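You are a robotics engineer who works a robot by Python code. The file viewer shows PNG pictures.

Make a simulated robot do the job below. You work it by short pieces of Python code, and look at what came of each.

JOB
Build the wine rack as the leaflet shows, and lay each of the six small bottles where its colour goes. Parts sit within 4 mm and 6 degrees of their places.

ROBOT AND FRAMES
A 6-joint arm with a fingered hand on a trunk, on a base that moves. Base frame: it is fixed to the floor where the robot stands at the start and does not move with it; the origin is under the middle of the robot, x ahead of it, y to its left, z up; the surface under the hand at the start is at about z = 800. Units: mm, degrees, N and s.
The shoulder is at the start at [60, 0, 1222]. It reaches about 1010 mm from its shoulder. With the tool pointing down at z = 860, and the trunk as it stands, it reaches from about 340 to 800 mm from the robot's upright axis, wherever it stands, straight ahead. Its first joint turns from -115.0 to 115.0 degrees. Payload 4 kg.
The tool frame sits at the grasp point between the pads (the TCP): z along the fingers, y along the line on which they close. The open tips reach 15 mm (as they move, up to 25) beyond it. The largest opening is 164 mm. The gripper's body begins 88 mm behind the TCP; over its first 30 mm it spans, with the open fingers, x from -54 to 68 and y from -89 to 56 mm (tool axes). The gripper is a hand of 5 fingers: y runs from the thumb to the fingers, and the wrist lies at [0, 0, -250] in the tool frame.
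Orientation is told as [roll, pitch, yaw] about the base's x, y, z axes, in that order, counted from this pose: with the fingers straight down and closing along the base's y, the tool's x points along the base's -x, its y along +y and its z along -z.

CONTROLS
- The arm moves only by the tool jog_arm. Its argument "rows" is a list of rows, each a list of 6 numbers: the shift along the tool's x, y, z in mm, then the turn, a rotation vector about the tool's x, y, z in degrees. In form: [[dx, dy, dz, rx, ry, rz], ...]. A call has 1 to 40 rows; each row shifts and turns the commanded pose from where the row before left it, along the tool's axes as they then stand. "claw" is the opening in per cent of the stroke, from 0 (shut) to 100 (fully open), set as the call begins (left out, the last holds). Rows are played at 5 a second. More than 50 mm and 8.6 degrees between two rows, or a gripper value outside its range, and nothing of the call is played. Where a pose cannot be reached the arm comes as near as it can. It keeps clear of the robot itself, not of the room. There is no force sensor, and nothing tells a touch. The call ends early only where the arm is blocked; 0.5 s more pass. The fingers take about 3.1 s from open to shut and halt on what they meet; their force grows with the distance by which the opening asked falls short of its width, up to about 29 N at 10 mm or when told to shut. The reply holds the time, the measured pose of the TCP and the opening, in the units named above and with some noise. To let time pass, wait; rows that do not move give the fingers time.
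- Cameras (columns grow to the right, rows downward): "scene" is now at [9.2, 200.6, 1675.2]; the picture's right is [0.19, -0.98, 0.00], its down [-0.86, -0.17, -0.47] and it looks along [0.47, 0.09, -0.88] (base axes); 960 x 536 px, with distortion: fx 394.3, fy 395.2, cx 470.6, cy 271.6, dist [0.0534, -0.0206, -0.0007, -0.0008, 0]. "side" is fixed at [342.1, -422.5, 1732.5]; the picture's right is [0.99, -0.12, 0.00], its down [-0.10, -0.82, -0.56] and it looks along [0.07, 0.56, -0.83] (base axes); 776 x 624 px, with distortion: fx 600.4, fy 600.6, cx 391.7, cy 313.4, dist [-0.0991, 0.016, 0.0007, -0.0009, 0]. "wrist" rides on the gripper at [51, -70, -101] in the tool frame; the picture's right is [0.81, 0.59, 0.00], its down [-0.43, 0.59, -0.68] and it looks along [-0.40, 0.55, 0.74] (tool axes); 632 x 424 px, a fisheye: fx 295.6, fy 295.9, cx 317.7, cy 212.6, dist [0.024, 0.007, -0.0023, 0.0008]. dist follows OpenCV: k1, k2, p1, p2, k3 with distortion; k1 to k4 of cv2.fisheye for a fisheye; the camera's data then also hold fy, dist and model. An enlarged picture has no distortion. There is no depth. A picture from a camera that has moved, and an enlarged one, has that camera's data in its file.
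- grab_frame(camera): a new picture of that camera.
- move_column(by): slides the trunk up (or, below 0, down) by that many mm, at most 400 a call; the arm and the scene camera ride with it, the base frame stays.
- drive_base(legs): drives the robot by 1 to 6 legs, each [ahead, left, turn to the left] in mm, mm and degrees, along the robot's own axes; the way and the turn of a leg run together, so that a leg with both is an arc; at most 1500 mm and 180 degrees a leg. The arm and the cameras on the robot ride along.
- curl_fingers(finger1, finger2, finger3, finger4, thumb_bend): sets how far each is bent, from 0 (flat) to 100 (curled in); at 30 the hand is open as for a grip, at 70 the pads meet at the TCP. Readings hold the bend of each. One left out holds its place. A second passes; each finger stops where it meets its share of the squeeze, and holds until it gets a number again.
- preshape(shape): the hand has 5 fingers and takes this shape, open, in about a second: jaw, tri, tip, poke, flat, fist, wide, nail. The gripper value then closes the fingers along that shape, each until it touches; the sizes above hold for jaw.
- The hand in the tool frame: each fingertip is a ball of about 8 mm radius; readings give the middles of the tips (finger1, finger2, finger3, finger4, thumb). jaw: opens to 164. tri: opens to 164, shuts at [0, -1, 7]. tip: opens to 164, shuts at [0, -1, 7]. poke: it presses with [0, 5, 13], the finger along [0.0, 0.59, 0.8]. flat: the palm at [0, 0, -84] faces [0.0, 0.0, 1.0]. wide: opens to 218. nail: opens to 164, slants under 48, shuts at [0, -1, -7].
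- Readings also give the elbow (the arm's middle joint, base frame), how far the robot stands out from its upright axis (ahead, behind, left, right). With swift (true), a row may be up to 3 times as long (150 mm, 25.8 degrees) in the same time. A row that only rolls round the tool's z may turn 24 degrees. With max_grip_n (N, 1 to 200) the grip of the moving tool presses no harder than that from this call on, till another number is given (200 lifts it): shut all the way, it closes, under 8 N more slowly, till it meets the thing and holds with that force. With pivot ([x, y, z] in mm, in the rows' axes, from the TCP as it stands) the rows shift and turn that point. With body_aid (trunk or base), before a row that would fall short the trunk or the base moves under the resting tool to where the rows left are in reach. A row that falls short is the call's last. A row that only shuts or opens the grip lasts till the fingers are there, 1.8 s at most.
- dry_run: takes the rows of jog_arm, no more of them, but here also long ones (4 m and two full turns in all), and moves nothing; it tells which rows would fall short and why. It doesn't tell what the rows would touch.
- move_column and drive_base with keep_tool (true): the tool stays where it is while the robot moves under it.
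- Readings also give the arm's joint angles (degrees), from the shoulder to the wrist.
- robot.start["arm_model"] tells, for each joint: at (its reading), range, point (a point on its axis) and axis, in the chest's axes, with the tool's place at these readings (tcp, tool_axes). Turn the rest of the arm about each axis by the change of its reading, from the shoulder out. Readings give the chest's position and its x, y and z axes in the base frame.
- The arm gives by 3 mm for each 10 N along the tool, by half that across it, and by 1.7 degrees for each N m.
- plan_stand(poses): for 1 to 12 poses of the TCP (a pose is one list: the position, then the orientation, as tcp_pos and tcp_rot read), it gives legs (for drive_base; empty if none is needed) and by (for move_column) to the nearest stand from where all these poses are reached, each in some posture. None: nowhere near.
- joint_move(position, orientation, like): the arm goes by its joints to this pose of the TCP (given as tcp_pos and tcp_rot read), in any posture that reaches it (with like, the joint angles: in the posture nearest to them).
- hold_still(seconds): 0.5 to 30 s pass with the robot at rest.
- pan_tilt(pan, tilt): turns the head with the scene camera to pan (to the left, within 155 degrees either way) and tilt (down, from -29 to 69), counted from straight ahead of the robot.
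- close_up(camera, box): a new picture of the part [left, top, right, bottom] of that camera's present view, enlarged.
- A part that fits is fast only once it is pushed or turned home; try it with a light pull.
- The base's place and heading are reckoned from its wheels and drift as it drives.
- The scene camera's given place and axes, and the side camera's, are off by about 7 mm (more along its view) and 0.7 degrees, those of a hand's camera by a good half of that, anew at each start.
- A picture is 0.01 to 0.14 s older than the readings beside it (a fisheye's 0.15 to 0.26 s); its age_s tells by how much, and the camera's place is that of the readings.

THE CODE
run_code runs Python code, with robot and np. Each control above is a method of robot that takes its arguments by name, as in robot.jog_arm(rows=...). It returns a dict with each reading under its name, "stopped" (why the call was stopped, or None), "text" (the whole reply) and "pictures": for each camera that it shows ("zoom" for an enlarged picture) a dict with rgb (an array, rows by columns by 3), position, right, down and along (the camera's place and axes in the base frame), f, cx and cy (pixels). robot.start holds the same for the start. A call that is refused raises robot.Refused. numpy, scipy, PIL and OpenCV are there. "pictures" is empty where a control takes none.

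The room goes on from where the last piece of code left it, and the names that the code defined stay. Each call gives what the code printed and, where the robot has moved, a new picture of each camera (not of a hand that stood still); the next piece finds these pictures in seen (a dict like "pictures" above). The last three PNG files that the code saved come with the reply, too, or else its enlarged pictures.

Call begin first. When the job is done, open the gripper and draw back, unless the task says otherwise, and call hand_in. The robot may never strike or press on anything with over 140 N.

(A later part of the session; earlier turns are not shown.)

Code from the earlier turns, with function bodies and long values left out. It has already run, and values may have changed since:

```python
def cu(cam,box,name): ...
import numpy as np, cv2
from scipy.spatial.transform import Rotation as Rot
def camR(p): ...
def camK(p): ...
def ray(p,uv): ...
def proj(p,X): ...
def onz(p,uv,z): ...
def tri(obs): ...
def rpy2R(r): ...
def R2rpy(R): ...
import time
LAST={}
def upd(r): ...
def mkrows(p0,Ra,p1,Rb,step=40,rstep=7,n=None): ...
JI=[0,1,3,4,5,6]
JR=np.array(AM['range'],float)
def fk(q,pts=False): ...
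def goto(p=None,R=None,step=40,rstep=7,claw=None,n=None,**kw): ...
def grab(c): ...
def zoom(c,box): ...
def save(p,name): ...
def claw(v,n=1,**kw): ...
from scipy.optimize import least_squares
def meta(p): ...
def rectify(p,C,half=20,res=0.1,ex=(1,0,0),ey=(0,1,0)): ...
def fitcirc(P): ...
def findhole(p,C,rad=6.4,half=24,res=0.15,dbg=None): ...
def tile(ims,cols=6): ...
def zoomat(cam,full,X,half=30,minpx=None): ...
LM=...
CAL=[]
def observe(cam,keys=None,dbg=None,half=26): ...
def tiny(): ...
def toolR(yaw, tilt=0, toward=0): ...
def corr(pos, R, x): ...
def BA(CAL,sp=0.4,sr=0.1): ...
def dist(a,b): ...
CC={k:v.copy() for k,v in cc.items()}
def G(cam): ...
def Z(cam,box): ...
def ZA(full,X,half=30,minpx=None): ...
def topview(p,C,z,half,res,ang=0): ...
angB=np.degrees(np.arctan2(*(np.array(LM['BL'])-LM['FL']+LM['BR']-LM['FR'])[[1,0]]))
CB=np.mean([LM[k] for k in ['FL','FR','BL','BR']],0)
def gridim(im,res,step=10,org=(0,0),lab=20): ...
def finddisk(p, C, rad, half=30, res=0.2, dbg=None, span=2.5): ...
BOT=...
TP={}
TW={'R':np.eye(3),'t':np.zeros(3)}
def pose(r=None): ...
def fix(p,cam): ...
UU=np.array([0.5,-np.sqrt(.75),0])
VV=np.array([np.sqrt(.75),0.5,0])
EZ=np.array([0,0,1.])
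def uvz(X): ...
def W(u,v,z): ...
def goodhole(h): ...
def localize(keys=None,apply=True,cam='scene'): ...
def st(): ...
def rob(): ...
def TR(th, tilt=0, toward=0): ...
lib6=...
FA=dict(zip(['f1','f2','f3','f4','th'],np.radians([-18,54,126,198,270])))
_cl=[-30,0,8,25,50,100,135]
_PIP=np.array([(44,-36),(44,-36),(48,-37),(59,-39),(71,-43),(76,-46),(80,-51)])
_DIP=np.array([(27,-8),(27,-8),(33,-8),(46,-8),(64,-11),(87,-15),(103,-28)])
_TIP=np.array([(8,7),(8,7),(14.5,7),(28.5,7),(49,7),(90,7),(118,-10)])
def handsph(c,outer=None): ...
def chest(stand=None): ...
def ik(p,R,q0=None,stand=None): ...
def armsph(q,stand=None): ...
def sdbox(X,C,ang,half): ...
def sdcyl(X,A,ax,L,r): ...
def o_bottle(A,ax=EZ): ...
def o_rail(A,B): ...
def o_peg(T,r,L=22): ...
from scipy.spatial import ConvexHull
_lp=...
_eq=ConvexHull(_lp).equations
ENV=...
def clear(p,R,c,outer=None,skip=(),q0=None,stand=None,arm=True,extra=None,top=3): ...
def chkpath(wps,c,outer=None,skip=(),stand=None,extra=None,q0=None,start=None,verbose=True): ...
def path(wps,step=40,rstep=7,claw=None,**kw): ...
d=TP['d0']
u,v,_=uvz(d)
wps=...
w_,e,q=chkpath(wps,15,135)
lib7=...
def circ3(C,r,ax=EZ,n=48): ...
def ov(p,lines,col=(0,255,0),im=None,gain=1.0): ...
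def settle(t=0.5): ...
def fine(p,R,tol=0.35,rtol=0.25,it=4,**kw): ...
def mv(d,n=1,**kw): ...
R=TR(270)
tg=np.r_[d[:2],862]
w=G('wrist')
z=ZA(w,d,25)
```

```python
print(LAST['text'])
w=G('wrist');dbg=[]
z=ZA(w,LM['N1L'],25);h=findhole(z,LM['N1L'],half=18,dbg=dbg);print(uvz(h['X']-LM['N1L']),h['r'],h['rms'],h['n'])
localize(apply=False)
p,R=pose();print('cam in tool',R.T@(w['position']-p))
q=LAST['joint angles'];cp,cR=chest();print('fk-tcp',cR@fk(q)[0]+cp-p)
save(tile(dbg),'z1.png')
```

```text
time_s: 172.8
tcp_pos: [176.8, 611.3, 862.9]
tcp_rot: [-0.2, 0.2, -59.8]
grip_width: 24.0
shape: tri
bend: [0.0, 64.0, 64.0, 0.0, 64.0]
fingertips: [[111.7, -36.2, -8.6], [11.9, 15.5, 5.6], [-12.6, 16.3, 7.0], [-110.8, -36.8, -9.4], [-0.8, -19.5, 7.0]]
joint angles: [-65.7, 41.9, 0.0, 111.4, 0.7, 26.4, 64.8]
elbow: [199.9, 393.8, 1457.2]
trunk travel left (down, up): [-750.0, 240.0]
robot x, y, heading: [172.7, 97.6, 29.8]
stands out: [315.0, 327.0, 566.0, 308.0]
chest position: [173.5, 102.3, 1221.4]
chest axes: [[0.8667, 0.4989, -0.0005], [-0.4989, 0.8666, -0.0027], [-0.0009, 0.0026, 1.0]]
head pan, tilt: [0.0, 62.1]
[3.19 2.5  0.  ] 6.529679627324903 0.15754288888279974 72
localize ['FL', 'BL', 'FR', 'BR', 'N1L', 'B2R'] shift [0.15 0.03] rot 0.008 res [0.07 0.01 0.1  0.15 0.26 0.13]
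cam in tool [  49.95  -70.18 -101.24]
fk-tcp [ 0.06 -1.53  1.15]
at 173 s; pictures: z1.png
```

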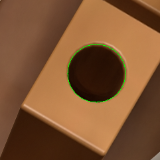

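```python
mv([0,0,15]);settle()
w0=G('wrist');X0=np.array(LM['N1L'])+W(3.2,2.5,0)
def probe():
    w=G('wrist')
    z=ZA(w,X0,25)
    h1=findhole(z,X0,half=18)
    z2=dict(z)
    for k in ['position','right','down','along']: z2[k]=w0[k]
    h=findhole(z2,X0,half=18)
    return -uvz(h['X']-X0)[:2],uvz(h1['X']-X0)[:2]
p0,Ra=pose();b0,_=probe();cum=np.zeros(3)
for dd in [(0,0),(0,0),(0,0),(0.5,0),(0.5,0),(0.5,0),(0.5,0),(-0.5,0),(-0.5,0),(-0.5,0),(-0.5,0),(0,1),(0,1),(0,-1),(0,-1),(0,0)]:
    mv(W(dd[0],dd[1],0));settle();cum+=[dd[0],dd[1],0];p,R=pose();b,c=probe()
    print('cmd',cum[:2],'read',uvz(p-p0),np.degrees(Rot.from_matrix(R@Ra.T).as_rotvec()),'true',b-b0,'readerr',c)
tiny()
```

```text
cmd [0. 0.] read [-0.09  0.05  0.  ] [0. 0. 0.] true [0.02 0.04] readerr [ 0.1  -1.26]
cmd [0. 0.] read [0. 0. 0.] [0. 0. 0.] true [0.03 0.03] readerr [ 0.08 -1.27]
cmd [0. 0.] read [-0.09  0.05  0.  ] [0. 0. 0.] true [0.01 0.04] readerr [ 0.1  -1.26]
cmd [0.5 0. ] read [ 0.91  0.17 -0.1 ] [0. 0. 0.] true [1.21 0.46] readerr [-2.9  -0.19]
cmd [1. 0.] read [ 0.91  0.17 -0.1 ] [0. 0. 0.] true [1.18 0.47] readerr [-2.89 -0.19]
cmd [1.5 0. ] read [ 0.91  0.17 -0.1 ] [0. 0. 0.] true [1.2  0.46] readerr [-2.9  -0.19]
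cmd [2. 0.] read [ 2.04  0.33 -0.6 ] [0. 0. 0.] true [2.36 0.89] readerr [-1.96 -0.3 ]
cmd [1.5 0. ] read [2.74 0.15 0.3 ] [0. 0. 0.] true [1.46 0.46] readerr [-0.23 -2.13]
cmd [1. 0.] read [ 1.69  1.33 -0.7 ] [0. 0. 0.] true [0.47 0.82] readerr [-2.46 -1.84]
cmd [0.5 0. ] read [ 1.69  1.33 -0.7 ] [0. 0. 0.] true [0.47 0.79] readerr [-2.45 -1.83]
cmd [0. 0.] read [ 0.22 -0.01 -1.2 ] [0. 0. 0.] true [-0.37  0.77] readerr [-0.7  -0.59]
cmd [0. 1.] read [ 0.42  1.72 -1.  ] [0. 0. 0.] true [0.02 1.66] readerr [-0.18 -1.63]
cmd [0. 2.] read [ 1.63  1.83 -1.  ] [0. 0. 0.] true [0.13 2.54] readerr [-2.12 -2.13]
cmd [0. 1.] read [ 1.69  1.33 -0.9 ] [0. 0. 0.] true [0.29 1.97] readerr [-2.2  -2.16]
cmd [0. 0.] read [-0.05  0.72  0.6 ] [0. 0. 0.] true [0.45 1.42] readerr [-2.42 -1.45]
cmd [0. 0.] read [ 1.32  1.09 -1.2 ] [0. 0. 0.] true [-0.48  0.86] readerr [-2.03 -2.36]
at 188 s; pictures: scene, wrist, side, t.png
```

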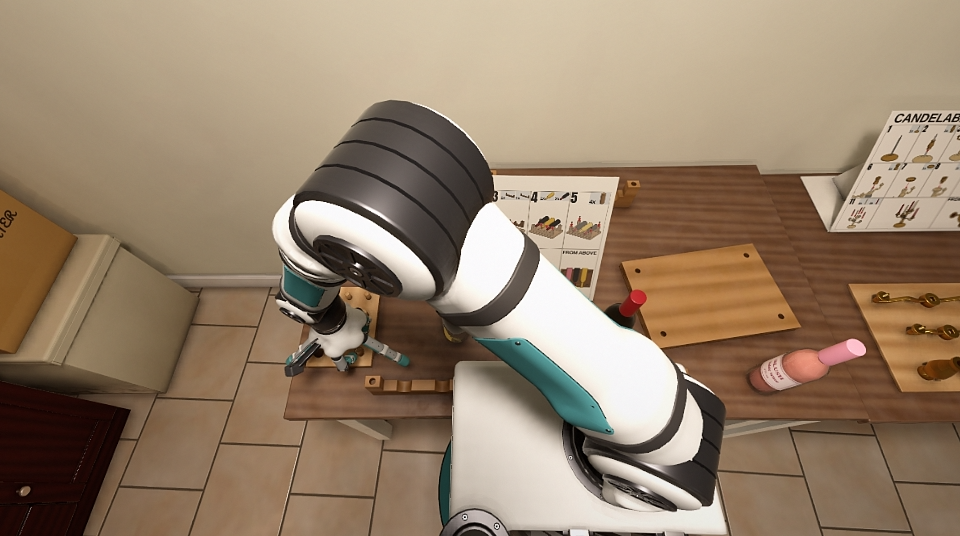

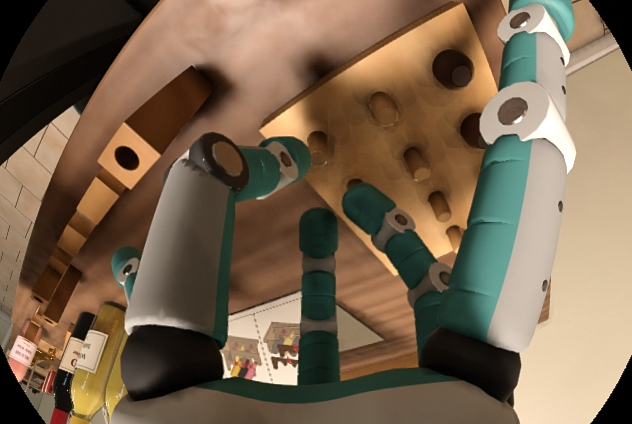

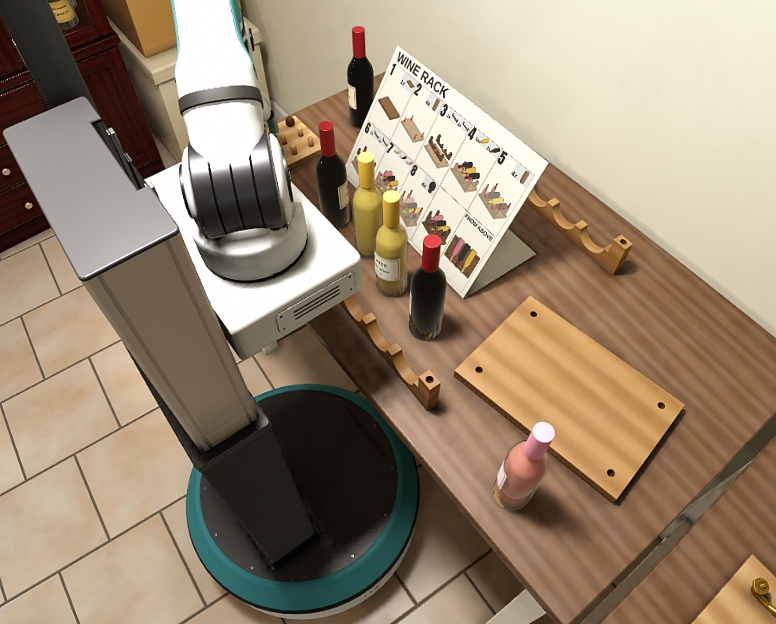

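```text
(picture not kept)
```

```python
ws=[d_ for d_ in CAL if d_['cam']=='wrist']
tn=np.array([d_['tcp'][1].T@(d_['pos']-d_['tcp'][0]) for d_ in ws]);Rn=Rot.from_matrix([(d_['R']@d_['tcp'][1]).T for d_ in ws])
print(tn.mean(0),tn.std(0));Rm=Rn.mean();print(Rm.as_matrix().T,np.degrees((Rn*Rm.inv()).as_rotvec()).std(0))
MT,MR=corr(tn.mean(0),Rm.as_matrix().T,CC['wrist']);print(MT,MR)
lib8=r'''
def meas(r=None):
    r=r or LAST
    return TW['R']@np.array(r['tcp_pos'],float)+TW['t'],TW['R']@rpy2R(r['tcp_rot'])
EST={}
def reset_est():
    EST['p']=np.array(LAST['tcp_pos'],float);EST['R']=rpy2R(LAST['tcp_rot']);EST['n']=1;EST['nr']=1
def pose(r=None): return TW['R']@EST['p']+TW['t'],TW['R']@EST['R']
def jog(rows,free=True,**kw):
    rows=[[float(x) for x in r] for r in rows]
    old=(list(LAST['tcp_pos']),list(LAST['tcp_rot']))
    r=upd(robot.jog_arm(rows=rows,**kw));L=0
    for w in rows:
        EST['p']=EST['p']+EST['R']@np.array(w[:3]);EST['R']=EST['R']@Rot.from_rotvec(np.radians(w[3:])).as_matrix();L+=np.linalg.norm(w[:3])
    mp=np.array(r['tcp_pos']);mR=rpy2R(r['tcp_rot']);e=mp-EST['p'];er=Rot.from_matrix(mR@EST['R'].T).as_rotvec()
    if r.get('stopped'): reset_est();return r
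    if free:
        if np.linalg.norm(e)>6 or np.degrees(np.linalg.norm(er))>2.5:
            print('EST off',e,np.degrees(er));r['off']=True;reset_est();return r
        if L>100: EST['n']=min(EST['n'],1)
        if np.linalg.norm(mp-old[0])>0.3:
            EST['n']=min(EST['n']+1,8);EST['p']=EST['p']+e/EST['n']
        if np.abs(np.array(r['tcp_rot'])-old[1]).max()>0.11:
            EST['nr']=min(EST['nr']+1,8);EST['R']=Rot.from_rotvec(er/EST['nr']).as_matrix()@EST['R']
    return r
def path(wps,step=40,rstep=7,claw=None,free=True,**kw):
    p0,Ra=pose();rows=[]
    for p1,Rb in wps:
        p1=np.array(p1,float);rows+=mkrows(p0,Ra,p1,Rb,step,rstep);p0,Ra=p1,Rb
    if claw is not None: kw['claw']=claw
    for i in range(0,len(rows),40):
        r=jog(rows[i:i+40],free,**kw)
        if r.get('stopped') or r.get('off'): print(r['text'][:700]);raise RuntimeError('path stopped/off')
    return r
def goto(p=None,R=None,**kw):
    p0,Ra=pose();return path([(p0 if p is None else p,Ra if R is None else R)],**kw)
def mv(d,n=1,free=True,**kw):
    p,R=pose();return jog([list(R.T@np.array(d,float)/n)+[0,0,0]]*n,free,**kw)
def claw(v,n=1,free=False,**kw): return jog([[0]*6]*n,free,claw=v,**kw)
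def defl():
    return uvz(meas()[0]-pose()[0])
def G(cam):
    q=fix(grab(cam),cam)
    if cam=='wrist':
        p,R=pose();q['position']=p+R@MT;q['right'],q['down'],q['along']=MR@R.T
    return q
def Z(cam,box,full=None):
    full=full or G(cam);z=zoom(cam,box)
    for k in ['position','right','down','along','cam']: z[k]=full[k]
    return z
def safe(wps,c,outer=None,skip=(),margin=8,extra=None,**kw):
    w_,e,q=chkpath(wps,c,outer,skip,extra=extra)
    if w_[0][0]<margin or e>3: raise RuntimeError('unsafe path')
    return path(wps,**kw)
'''
open('lib8.py','w').write(lib8); exec(lib8)
reset_est();R=TR(270)
for i in range(8):
    goto(np.r_[d[:2],872+4*(i%2)],Rot.from_rotvec([0,0,0.02*((i+1)%2)]).as_matrix()@R);print(defl(),np.degrees(Rot.from_matrix(meas()[1]@pose()[1].T).as_rotvec()))
goto(np.r_[d[:2],875],R);settle()
w=G('wrist');z=ZA(w,d,25)
save(ov(z,[circ3(np.r_[d[:2],834.5],6),circ3(np.r_[d[:2],814.5],6.6)],gain=1.5),'z1.png')
h=findhole(ZA(w,LM['N1L'],25),LM['N1L'],half=18);print(uvz(h['X']-LM['N1L']),h['r'])
```

```text
[  50.87  -70.15 -101.25] [0.78 0.88 0.59]
[[ 0.81  0.59 -0.  ]
 [-0.43  0.6  -0.68]
 [-0.4   0.55  0.74]] [0.1  0.06 0.07]
[  51.41  -71.8  -101.11] [[ 0.81  0.59 -0.  ]
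 [-0.43  0.59 -0.68]
 [-0.4   0.55  0.73]]
[0.02 0.37 0.45] [ 0.09 -0.06 -0.06]
[-0.85 -1.16  0.67] [ 0.22 -0.11  0.08]
[ 0.1  -0.53  0.3 ] [-0.12  0.19 -0.1 ]
[-0.76  0.49 -1.04] [ 0.01 -0.18  0.02]
[-0.95 -0.26 -0.17] [-0.1  -0.16 -0.11]
[ 0.58  0.21 -0.34] [-0.18 -0.2   0.02]
[ 0.39 -0.67  0.61] [-0.13 -0.29 -0.11]
[-0.61 -0.3   0.88] [-0.18 -0.21  0.02]
[2.11 1.48 0.  ] 6.481306700059531
at 194 s; pictures: scene, wrist, side, z1.png
```

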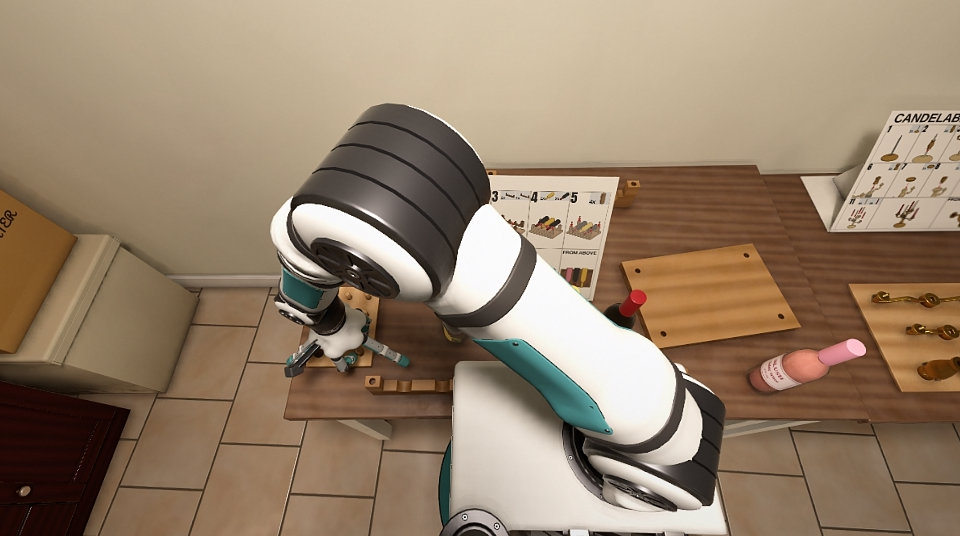

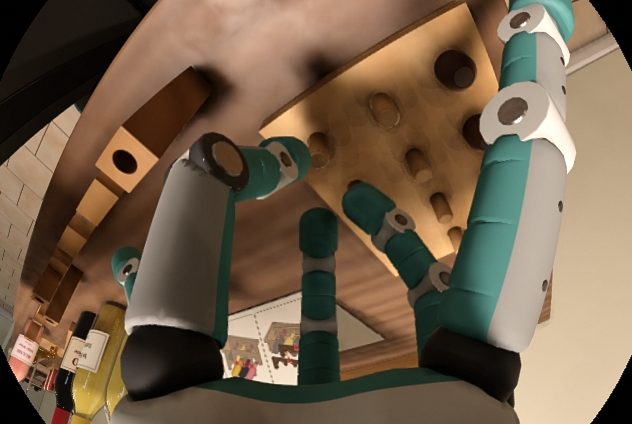

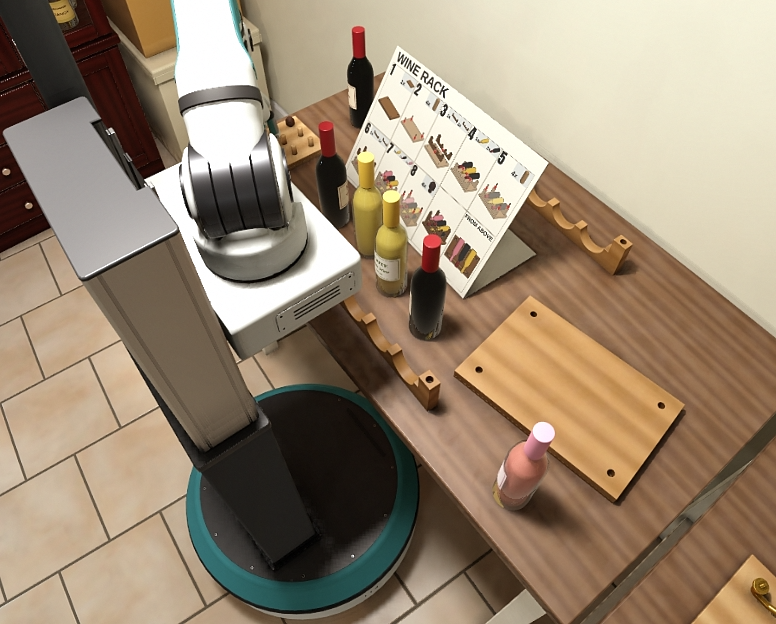

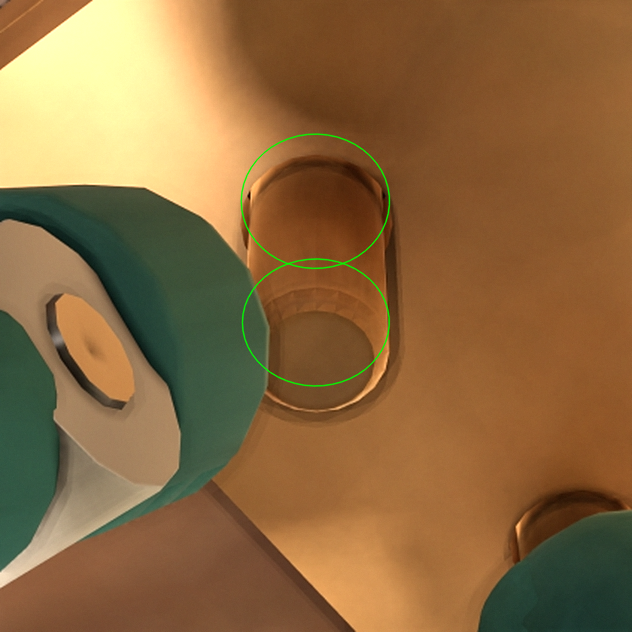

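```python
BIAS=W(1.3,1.7,0)
goto(np.r_[d[:2],850]+BIAS,R,step=15);goto(np.r_[d[:2],837]+BIAS,R,step=5);settle();print(defl())
w=G('wrist');z=ZA(w,d,25);a=ov(z,[circ3(np.r_[d[:2],834.5]+BIAS,6),circ3(np.r_[d[:2],814.5]+BIAS,6.6)],gain=1.5)
r=claw(0,3,max_grip_n=12);print(r['grip_width'],r['bend'],r['fingertips'],defl())
w=G('wrist');z=ZA(w,d,25);b=ov(z,[circ3(np.r_[d[:2],834.5]+BIAS,6),circ3(np.r_[d[:2],814.5]+BIAS,6.6)],gain=1.5)
save(np.hstack([a,b]),'z1.png')
```

```text
[ 0.32 -1.52  0.27]
8.7 [16.0, 68.0, 69.0, 19.0, 68.0] [[100.1, -32.3, -0.4], [6.6, 9.6, 5.8], [-5.2, 8.1, 5.5], [-97.8, -32.1, 0.4], [-0.4, -11.1, 5.9]] [ 0.41 -1.57  0.27]
at 198 s; pictures: scene, wrist, side, z1.png
```

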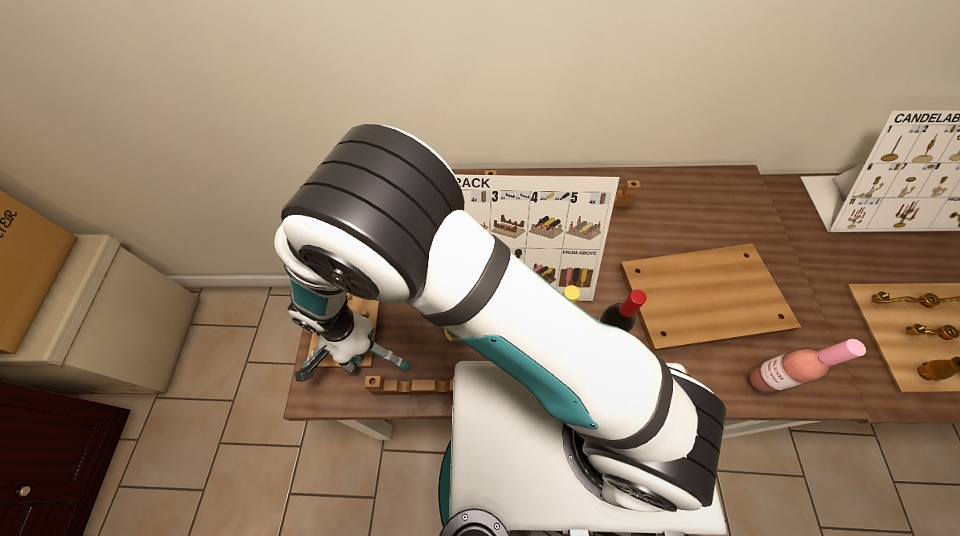

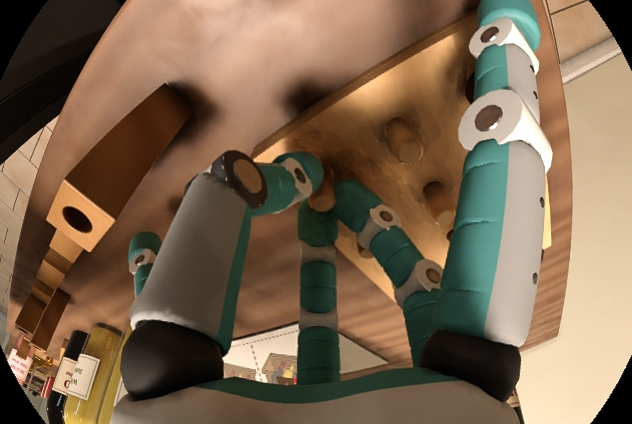

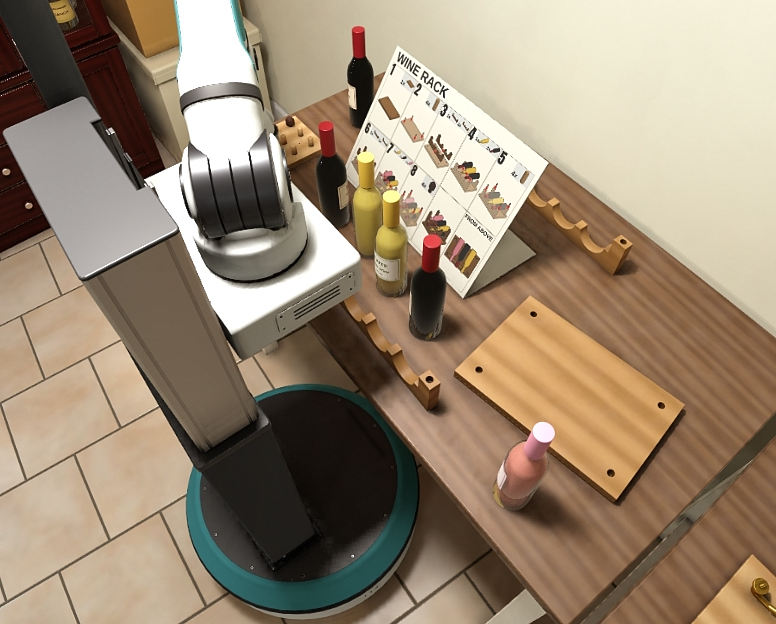

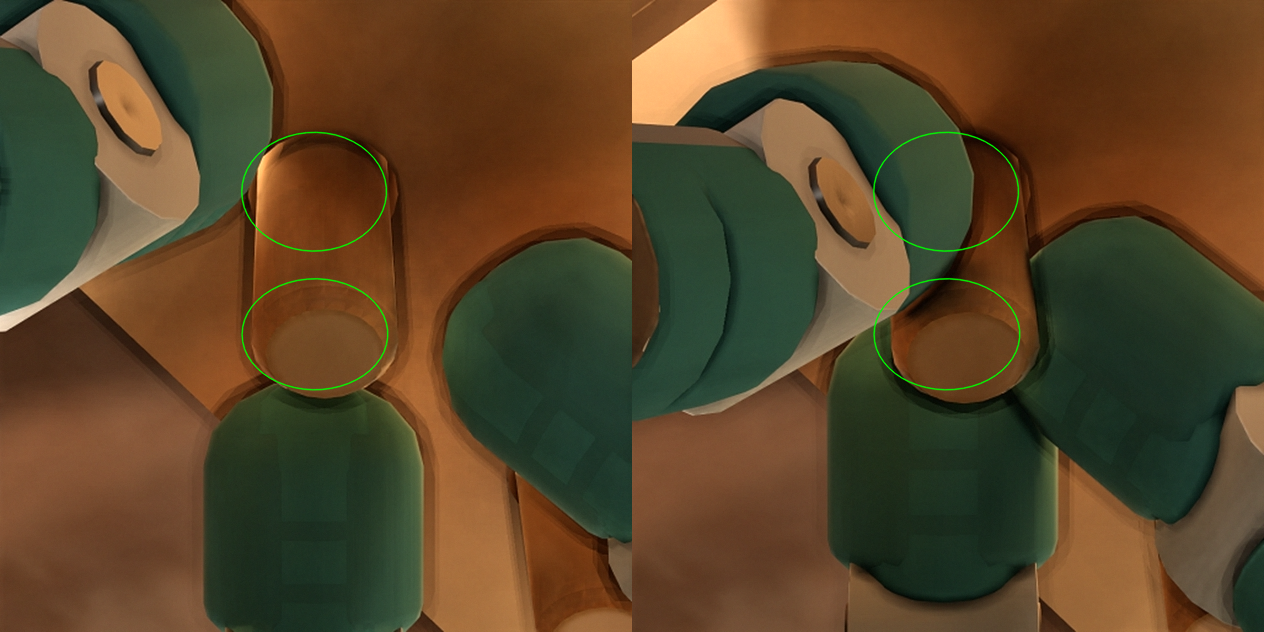

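```python
mv([0,0,16],4);mv([0,0,48],6);settle();print(LAST['grip_width'],LAST['fingertips'],defl())
p,R=pose();w=G('wrist');a=ZA(w,p+R[:,2]*12,25)
save(ov(a,[circ3(p+R[:,2]*2,6),circ3(p+R[:,2]*31,6)],gain=1.5),'z1.png')
sc=G('scene');save(ZA(sc,p,50),'z2.png')
```

```text
8.4 [[100.1, -32.3, -0.4], [6.6, 9.6, 5.8], [-5.2, 8.1, 5.5], [-88.5, -29.0, 4.2], [-0.4, -11.1, 5.9]] [ 0.23  0.51 -1.43]
at 201 s; pictures: scene, wrist, side, z1.png, z2.png
```

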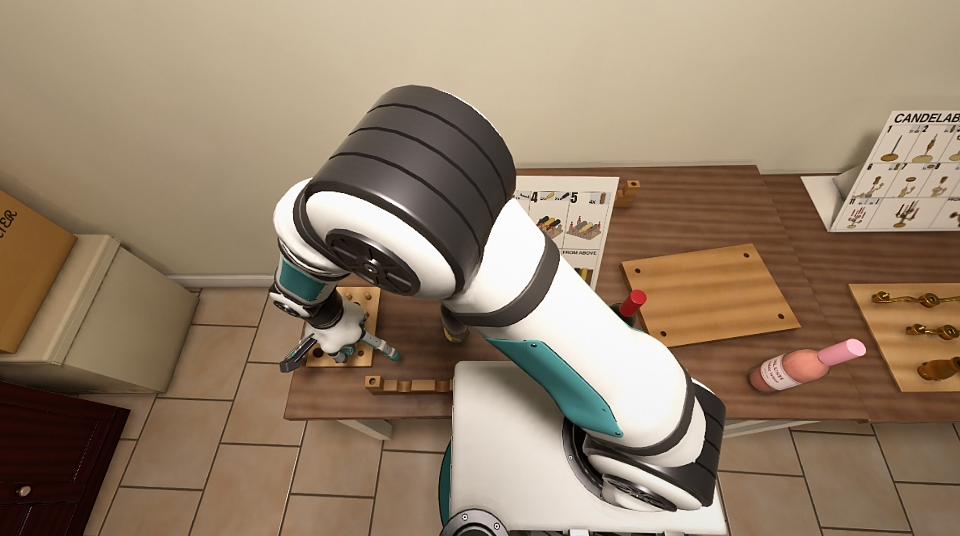

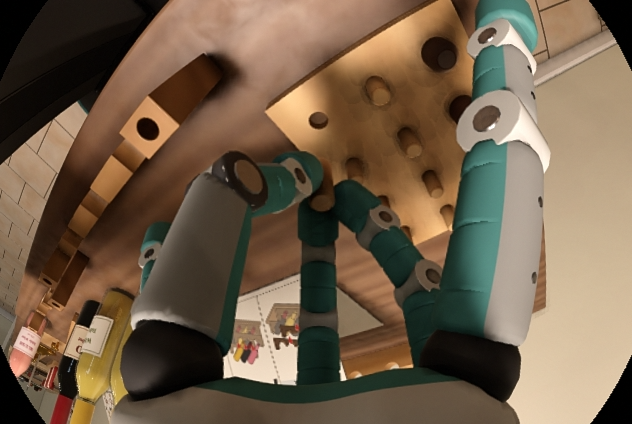

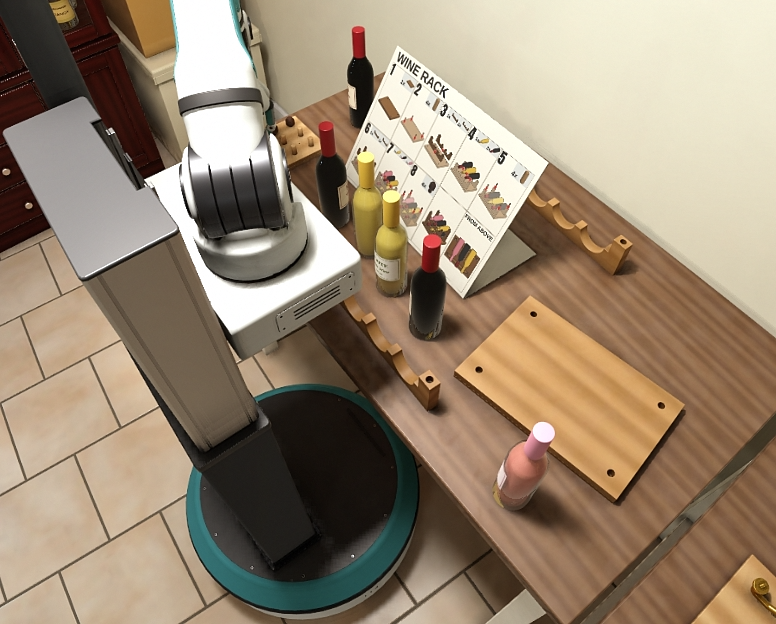

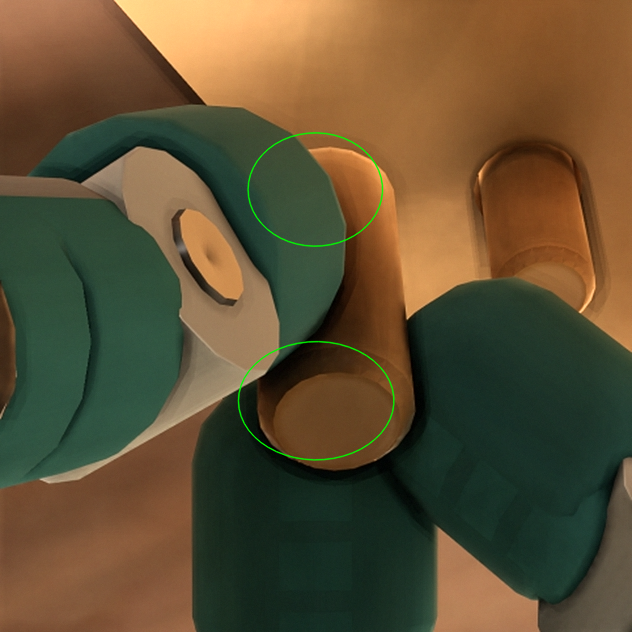

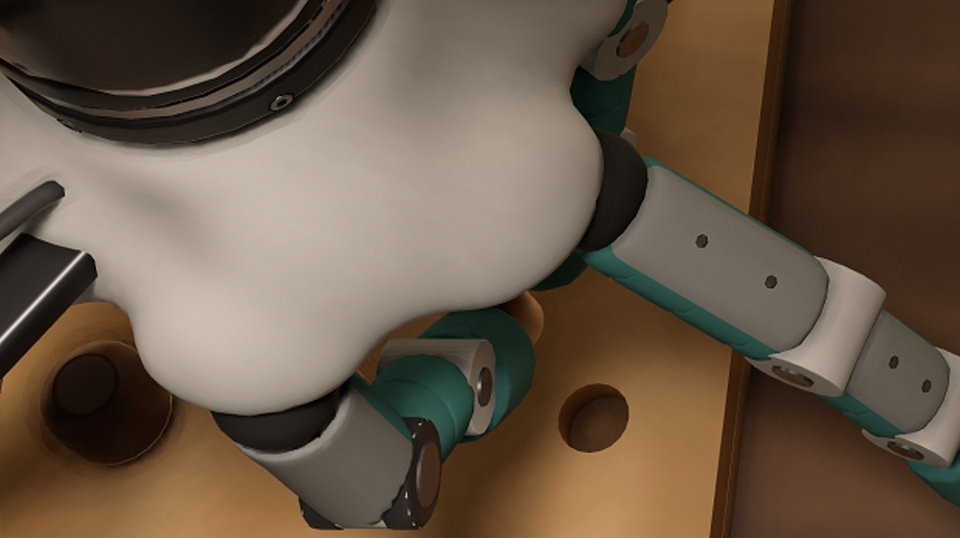

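```python
def carry_to_base(X,th,z,th0=270,c=5,**kw):
    p,R=pose();u0,v0,_=uvz(p);u,v,_=uvz(X)
    while th<th0-90: th+=360
    f=lambda t:TR(th0+(th-th0)*t)
    wps=[(W(u0,v0,1130),R),(W(-300,540,1130),f(0.2)),(W(0,590,1130),f(0.5)),(W(u-20,max(v,560),1130),f(0.9)),(W(u,v,1080),f(1)),(W(u,v,z),f(1))]
    return safe(wps,c,135,extra=[[0,0,26,8]],**kw)
X=np.array(LM['BL'])
carry_to_base(X,345,870);settle();st();print(LAST['fingertips'])
upd(robot.pan_tilt(pan=-35,tilt=55));settle()
p,R=pose();ims=[]
for cam in ['wrist','side','scene']:
    f=G(cam);z=ZA(f,X+[0,0,15],28)
    ims.append(cv2.resize(ov(z,[circ3(p+R[:,2]*2,6),circ3(p+R[:,2]*31,6),circ3(X,6.35)],gain=1.3),None,fx=0.8,fy=0.8,interpolation=cv2.INTER_AREA))
save(tile(ims,2),'z1.png')
```

```text
path [(15.2, 'base', 'held'), (36.0, 'table', 'held'), (54.8, 'd0', 'held'), (55.2, 'leaflet', 'wrist')] ikerr 0.0 qmin [ -65.  -11.  108.    0.   24. -102.] qmax [ 27.  39. 135.   0.  59.  65.]
t 208.7 tcp [676.28 154.59 870.75] uvz [204.27 662.97 870.75] rpy [-0.03  0.02 15.  ] w 8.5 J [26.7, 38.5, 0.0, 117.1, -0.2, 24.5, -101.6]
[[100.1, -32.3, -0.4], [6.6, 9.6, 5.8], [-4.7, 7.2, 6.0], [-88.5, -29.0, 4.2], [-0.4, -11.1, 5.9]]
at 211 s; pictures: scene, wrist, side, z1.png
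```

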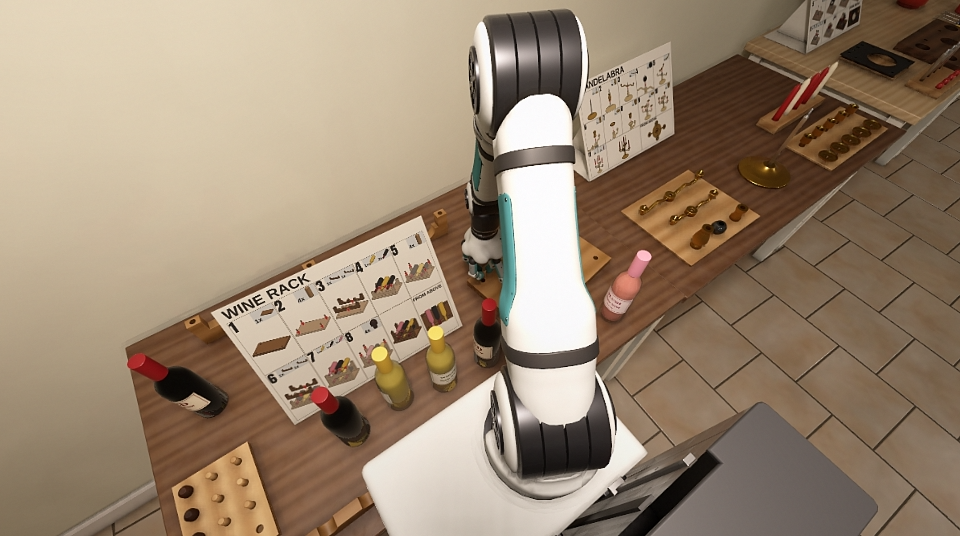

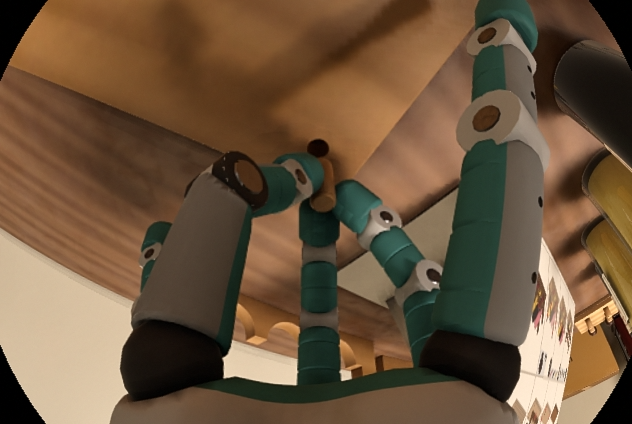

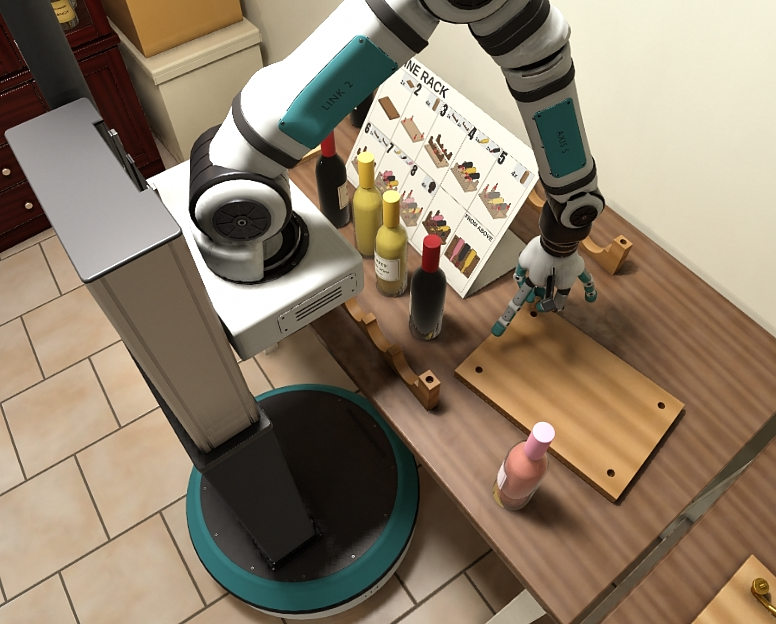

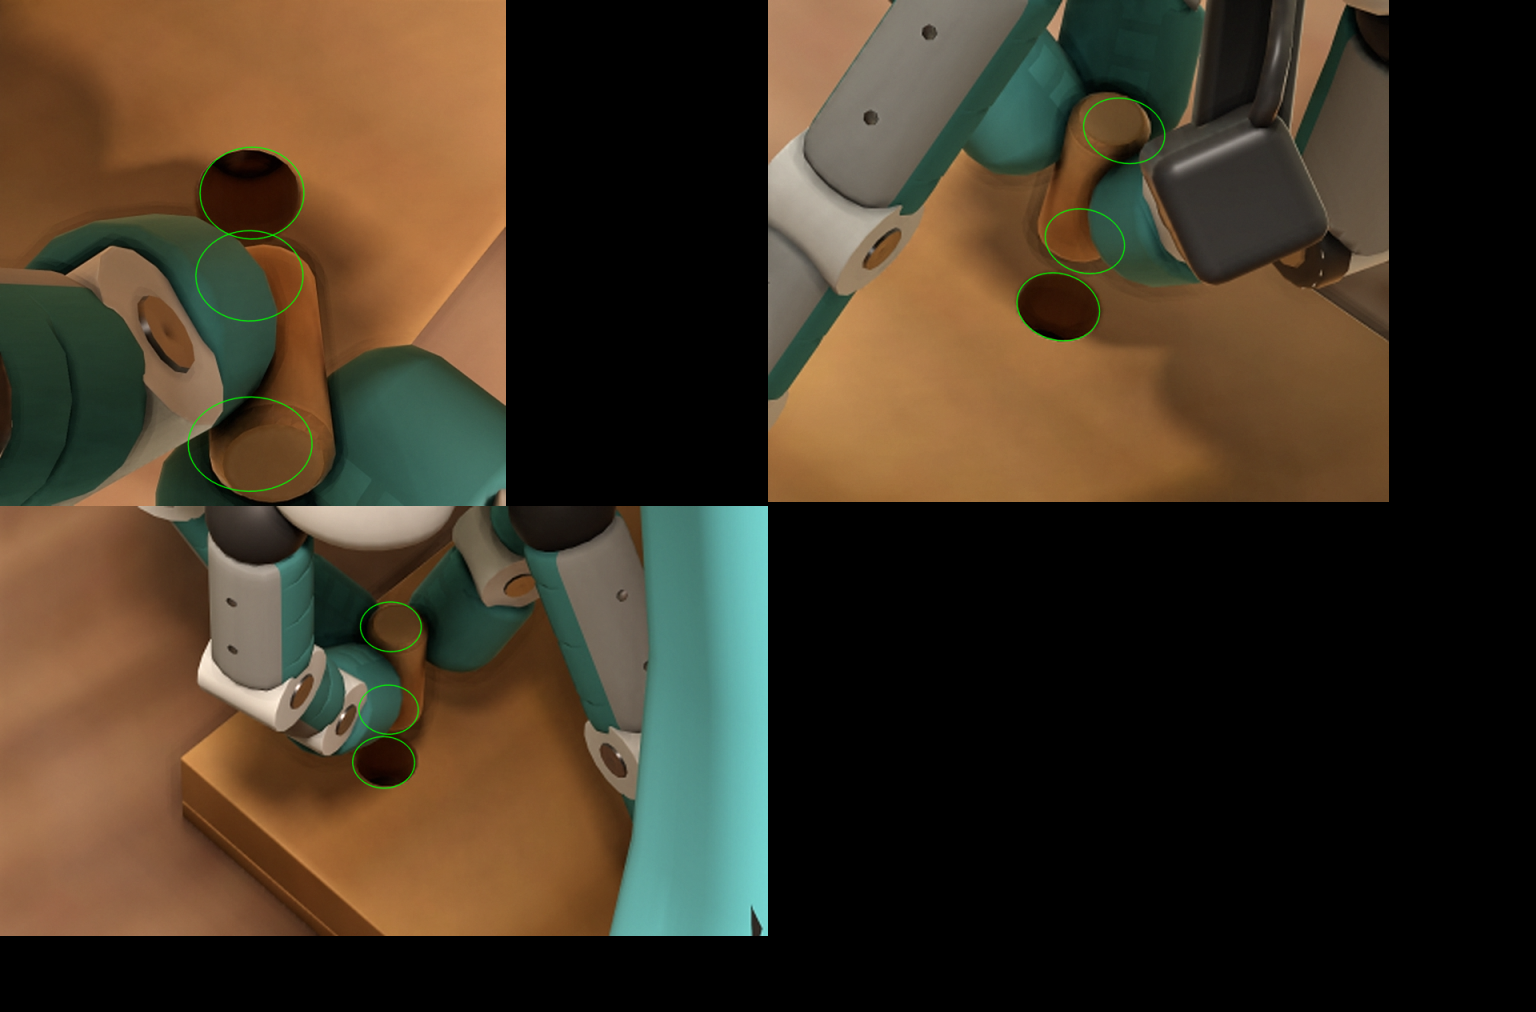

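```python
lib9=r'''
from scipy.optimize import minimize
def shiftcam(z,d):
    q=dict(z);q['position']=z['position']+d;return q
def pproj(z,X):
    c=(X-z['position'])@camR(z).T;return c[:,:2]/c[:,2:]*z['f']+[z['cx'],z['cy']]
def cylpts(z,T,ax,r,l0,l1,rtop=None,n=24,bottom=True):
    # T top centre, ax points down; silhouette between depths l0,l1
    v=T+ax*(l0+l1)/2-z['position'];v=v-(v@ax)*ax;D=np.linalg.norm(v);v/=D;s=np.cross(ax,v);P=[];Q=[]
    ph=np.arcsin(r/D)
    for sg in(1,-1):
        e=sg*s*np.cos(ph)-v*np.sin(ph);t=np.linspace(l0+1,l1-1,n)[:,None]
        P.append(T+ax*t+r*e);Q.append(T+ax*t+(r-0.6)*e)
    a=np.linspace(0.1,np.pi-0.1,n)[:,None]
    e=s*np.cos(a)+v*np.sin(a);P.append(T+ax*l0+r*e);Q.append(T+ax*l0+(r-0.6)*e)
    if bottom:
        e=s*np.cos(a)-v*np.sin(a);P.append(T+ax*l1+r*e);Q.append(T+ax*l1+(r-0.6)*e)
    if rtop:
        a=np.linspace(0,2*np.pi,n,endpoint=False)[:,None];e=s*np.cos(a)+v*np.sin(a);P.append(T+rtop*e);Q.append(T+(rtop-0.6)*e)
    return np.vstack(P),np.vstack(Q)
def prep(z,X,sigs=(0.45,0.2,0.08)):
    im=np.log(z['rgb'].astype(np.float32)+12);sc_=z['f']/((X-z['position'])@z['along']);out=[]
    for s in sigs:
        b=cv2.GaussianBlur(im,(0,0),max(0.8,s*sc_));k=max(0.8,s*sc_)*2.5
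        out.append((cv2.Sobel(b,cv2.CV_32F,1,0,scale=k/8),cv2.Sobel(b,cv2.CV_32F,0,1,scale=k/8)))
    f=z['rgb'].astype(np.float32);wood=((f[...,0]>f[...,1]*1.15)&(f[...,0]>f[...,2]*1.3)).astype(np.float32)
    return out,cv2.GaussianBlur(wood,(0,0),2)
def samp(im,uv): return cv2.remap(im,uv[None,:,0].astype(np.float32),uv[None,:,1].astype(np.float32),cv2.INTER_LINEAR)[0]
def edgescore(z,pr,lev,P,Q,cap=0.25):
    a=pproj(z,P);b=pproj(z,Q);nn=a-b;nn/=np.linalg.norm(nn,axis=1)[:,None]+1e-9
    gx,gy=pr[0][lev];g=np.linalg.norm(samp(gx,a)*nn[:,:1]+samp(gy,a)*nn[:,1:],axis=1)
    return (np.tanh(g/cap)*samp(pr[1],b)).sum()
DOW=dict(r=6.0,l0=1.2,l1=28.8,rtop=4.8,L=30.0)
def fitpeg(zs,T0,ax0,M=DOW,span=2.0,freeL=False,prior=0.0,bottom=True):
    prs=[prep(z,T0) for z in zs]
    def un(x):
        T=T0+x[:3];B=T0+ax0*M['L']+np.r_[x[3:5],x[2]];ax=(B-T)/np.linalg.norm(B-T);return T,ax
    def f(x,lev):
        T,ax=un(x);l1=M['l1']+(x[5] if freeL else 0)
        return -sum(edgescore(z,pr,lev,*cylpts(z,T,ax,M['r'],M['l0'],l1,M['rtop'],bottom=bottom)) for z,pr in zip(zs,prs))+prior*(x[2]**2)
    rng=np.random.default_rng(0);C=[]
    for i in range(500):
        t=rng.uniform(-span,span,3)*[1,1,0.7];x=np.r_[t,t[:2]+rng.normal(0,0.7,2),0];C.append((f(x,0),x))
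    C.sort(key=lambda a:a[0]);best=[]
    for _,x in C[:5]:
        for lev in(0,1,2):
            x=minimize(f,x,args=(lev,),method='Nelder-Mead',options=dict(initial_simplex=np.vstack([x,x+np.eye(6)*[0.5,0.3,0.12][lev]]),xatol=0.02,fatol=0.02,maxfev=250)).x
        best.append((f(x,2),x))
    best.sort(key=lambda a:a[0]);s,x=best[0];T,ax=un(x)
    return dict(T=T,ax=ax,B=T+ax*M['L'],score=-s,dL=x[5] if freeL else 0,alts=[(round(-a,1),np.round(b[:5]-x[:5],2)) for a,b in best[1:3]])
def showpeg(zs,fp,X=None,M=DOW,size=380,half=24):
    ims=[]
    for z in zs:
        im=np.clip(z['rgb']*1.35,0,255).astype(np.uint8)
        if X is not None: im=ov(z,[circ3(X,6.35)],(0,200,255),im)
        for u in pproj(z,cylpts(z,fp['T'],fp['ax'],M['r'],M['l0'],M['l1']+fp['dL'],M['rtop'])[0]): cv2.circle(im,(int(round(u[0]*16)),int(round(u[1]*16))),22,(0,255,0),-1,cv2.LINE_AA,4)
        C=fp['T']+fp['ax']*M['L']*0.65;c=pproj(z,C[None])[0];h=half*z['f']/((C-z['position'])@z['along'])
        A=np.array([[size/2/h,0,size/2-c[0]*size/2/h],[0,size/2/h,size/2-c[1]*size/2/h]]);ims.append(cv2.warpAffine(im,A,(size,size),flags=cv2.INTER_AREA))
    return np.hstack(ims)
def pegviews(X,cams=('wrist','side','scene'),dz=15,half=28,reg=True):
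    zs=[]
    for cam in cams:
        z=ZA(G(cam),X+[0,0,dz],half,minpx=8)
        if z is None: continue
        if reg:
            h=findhole(z,X,half=14)
            if h and h['rms']<0.15 and h['n']>=40 and 5.9<h['r']<6.8 and np.linalg.norm(h['X']-X)<4:
                print('  ',cam,'hole',uvz(h['X']-X)[:2],round(h['r'],2),h['n']);z=shiftcam(z,X-h['X'])
            else: print('  ',cam,'hole not seen')
        zs.append(z)
    return zs
'''
open('lib9.py','w').write(lib9); exec(lib9)
zs=pegviews(X);t=time.time()
fp=fitpeg(zs,p+R@[0.5,1.5,1.0],R[:,2],freeL=True);print(time.time()-t)
print(fp,'\ntop in tool',R.T@(fp['T']-p),'bottom-hole',uvz(fp['B']-X),'tilt',np.degrees(uvz(fp['ax'])[:2]))
save(showpeg(zs,fp,X,size=500),'z1.png')
```

```text
wrist hole [0.1  0.53] 6.33 59
   side hole [0.07 0.14] 6.39 69
   scene hole [0.81 0.01] 6.36 55
4.657439708709717
{'T': array([673.44, 154.24, 872.59]), 'ax': array([ 0.03,  0.01, -1.  ]), 'B': array([674.36, 154.58, 842.6 ]), 'score': np.float64(227.53411783205138), 'dL': np.float64(0.6707134699756231), 'alts': [(np.float64(227.5), array([-0.  , -0.01,  0.02, -0.01, -0.  ])), (np.float64(227.5), array([-0.01, -0.01,  0.02,  0.01, -0.  ]))]} 
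top in tool [ 2.84  0.4  -1.84] bottom-hole [-0.29 -1.91 21.78] tilt [0.31 1.86]
at 211 s; pictures: z1.png
```

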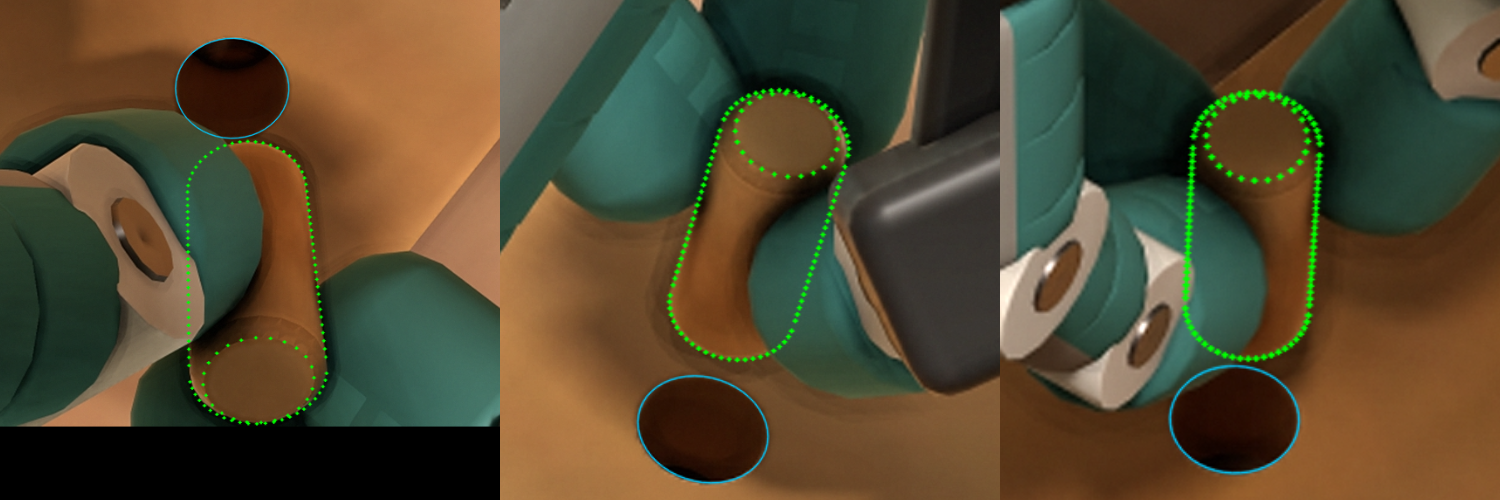

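```python
DOW.update(l0=1.2,l1=29.5,L=30.7)
def alignpeg(fp,X,gap,step=6,dotilt=True):
    p,R=pose();ax=fp['ax'];c=np.cross(ax,-EZ);dR=Rot.from_rotvec(c*dotilt).as_matrix()
    B1=X+gap*EZ;p1=B1+dR@(p-fp['B']);goto(p1,dR@R,step=step,rstep=2);settle()
    return dict(fp,B=B1,ax=dR@ax,T=B1-dR@ax*np.linalg.norm(fp['B']-fp['T']))
def report(fp,X):
    p,R=pose();print('bottom-hole',uvz(fp['B']-X),'tilt',np.degrees(uvz(fp['ax'])[:2]),'top in tool',R.T@(fp['T']-p),'score',round(fp['score']),'defl',defl())
HREG={}
def pegviews(X,cams=('wrist','side','scene'),dz=15,half=28,reg=True):
    zs=[]
    for cam in cams:
        z=ZA(G(cam),X+[0,0,dz],half,minpx=8)
        if z is None: continue
        if cam=='side' and cam in HREG: z=shiftcam(z,HREG[cam])
        if reg:
            h=findhole(z,X,half=14)
            if h and h['rms']<0.15 and h['n']>=40 and 6.1<h['r']<6.6 and np.linalg.norm(h['X']-X)<4:
                print('  ',cam,'hole',uvz(h['X']-X)[:2],round(h['r'],2),h['n'],end=';');z=shiftcam(z,X-h['X'])
            else: print('  ',cam,'hole not seen',end=';')
        zs.append(z)
    print();return zs
g=alignpeg(fp,X,12)
zs=pegviews(X);fp=fitpeg(zs,g['T'],g['ax']);report(fp,X)
save(showpeg(zs,fp,X),'z1.png')
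```

```text
wrist hole not seen;   side hole not seen;   scene hole not seen;
bottom-hole [-1.44  0.3  11.23] tilt [-1.51  1.54] top in tool [ 3.5   0.82 -1.66] score 160 defl [-0.16 -0.06  0.04]
at 213 s; pictures: scene, wrist, side, z1.png
```

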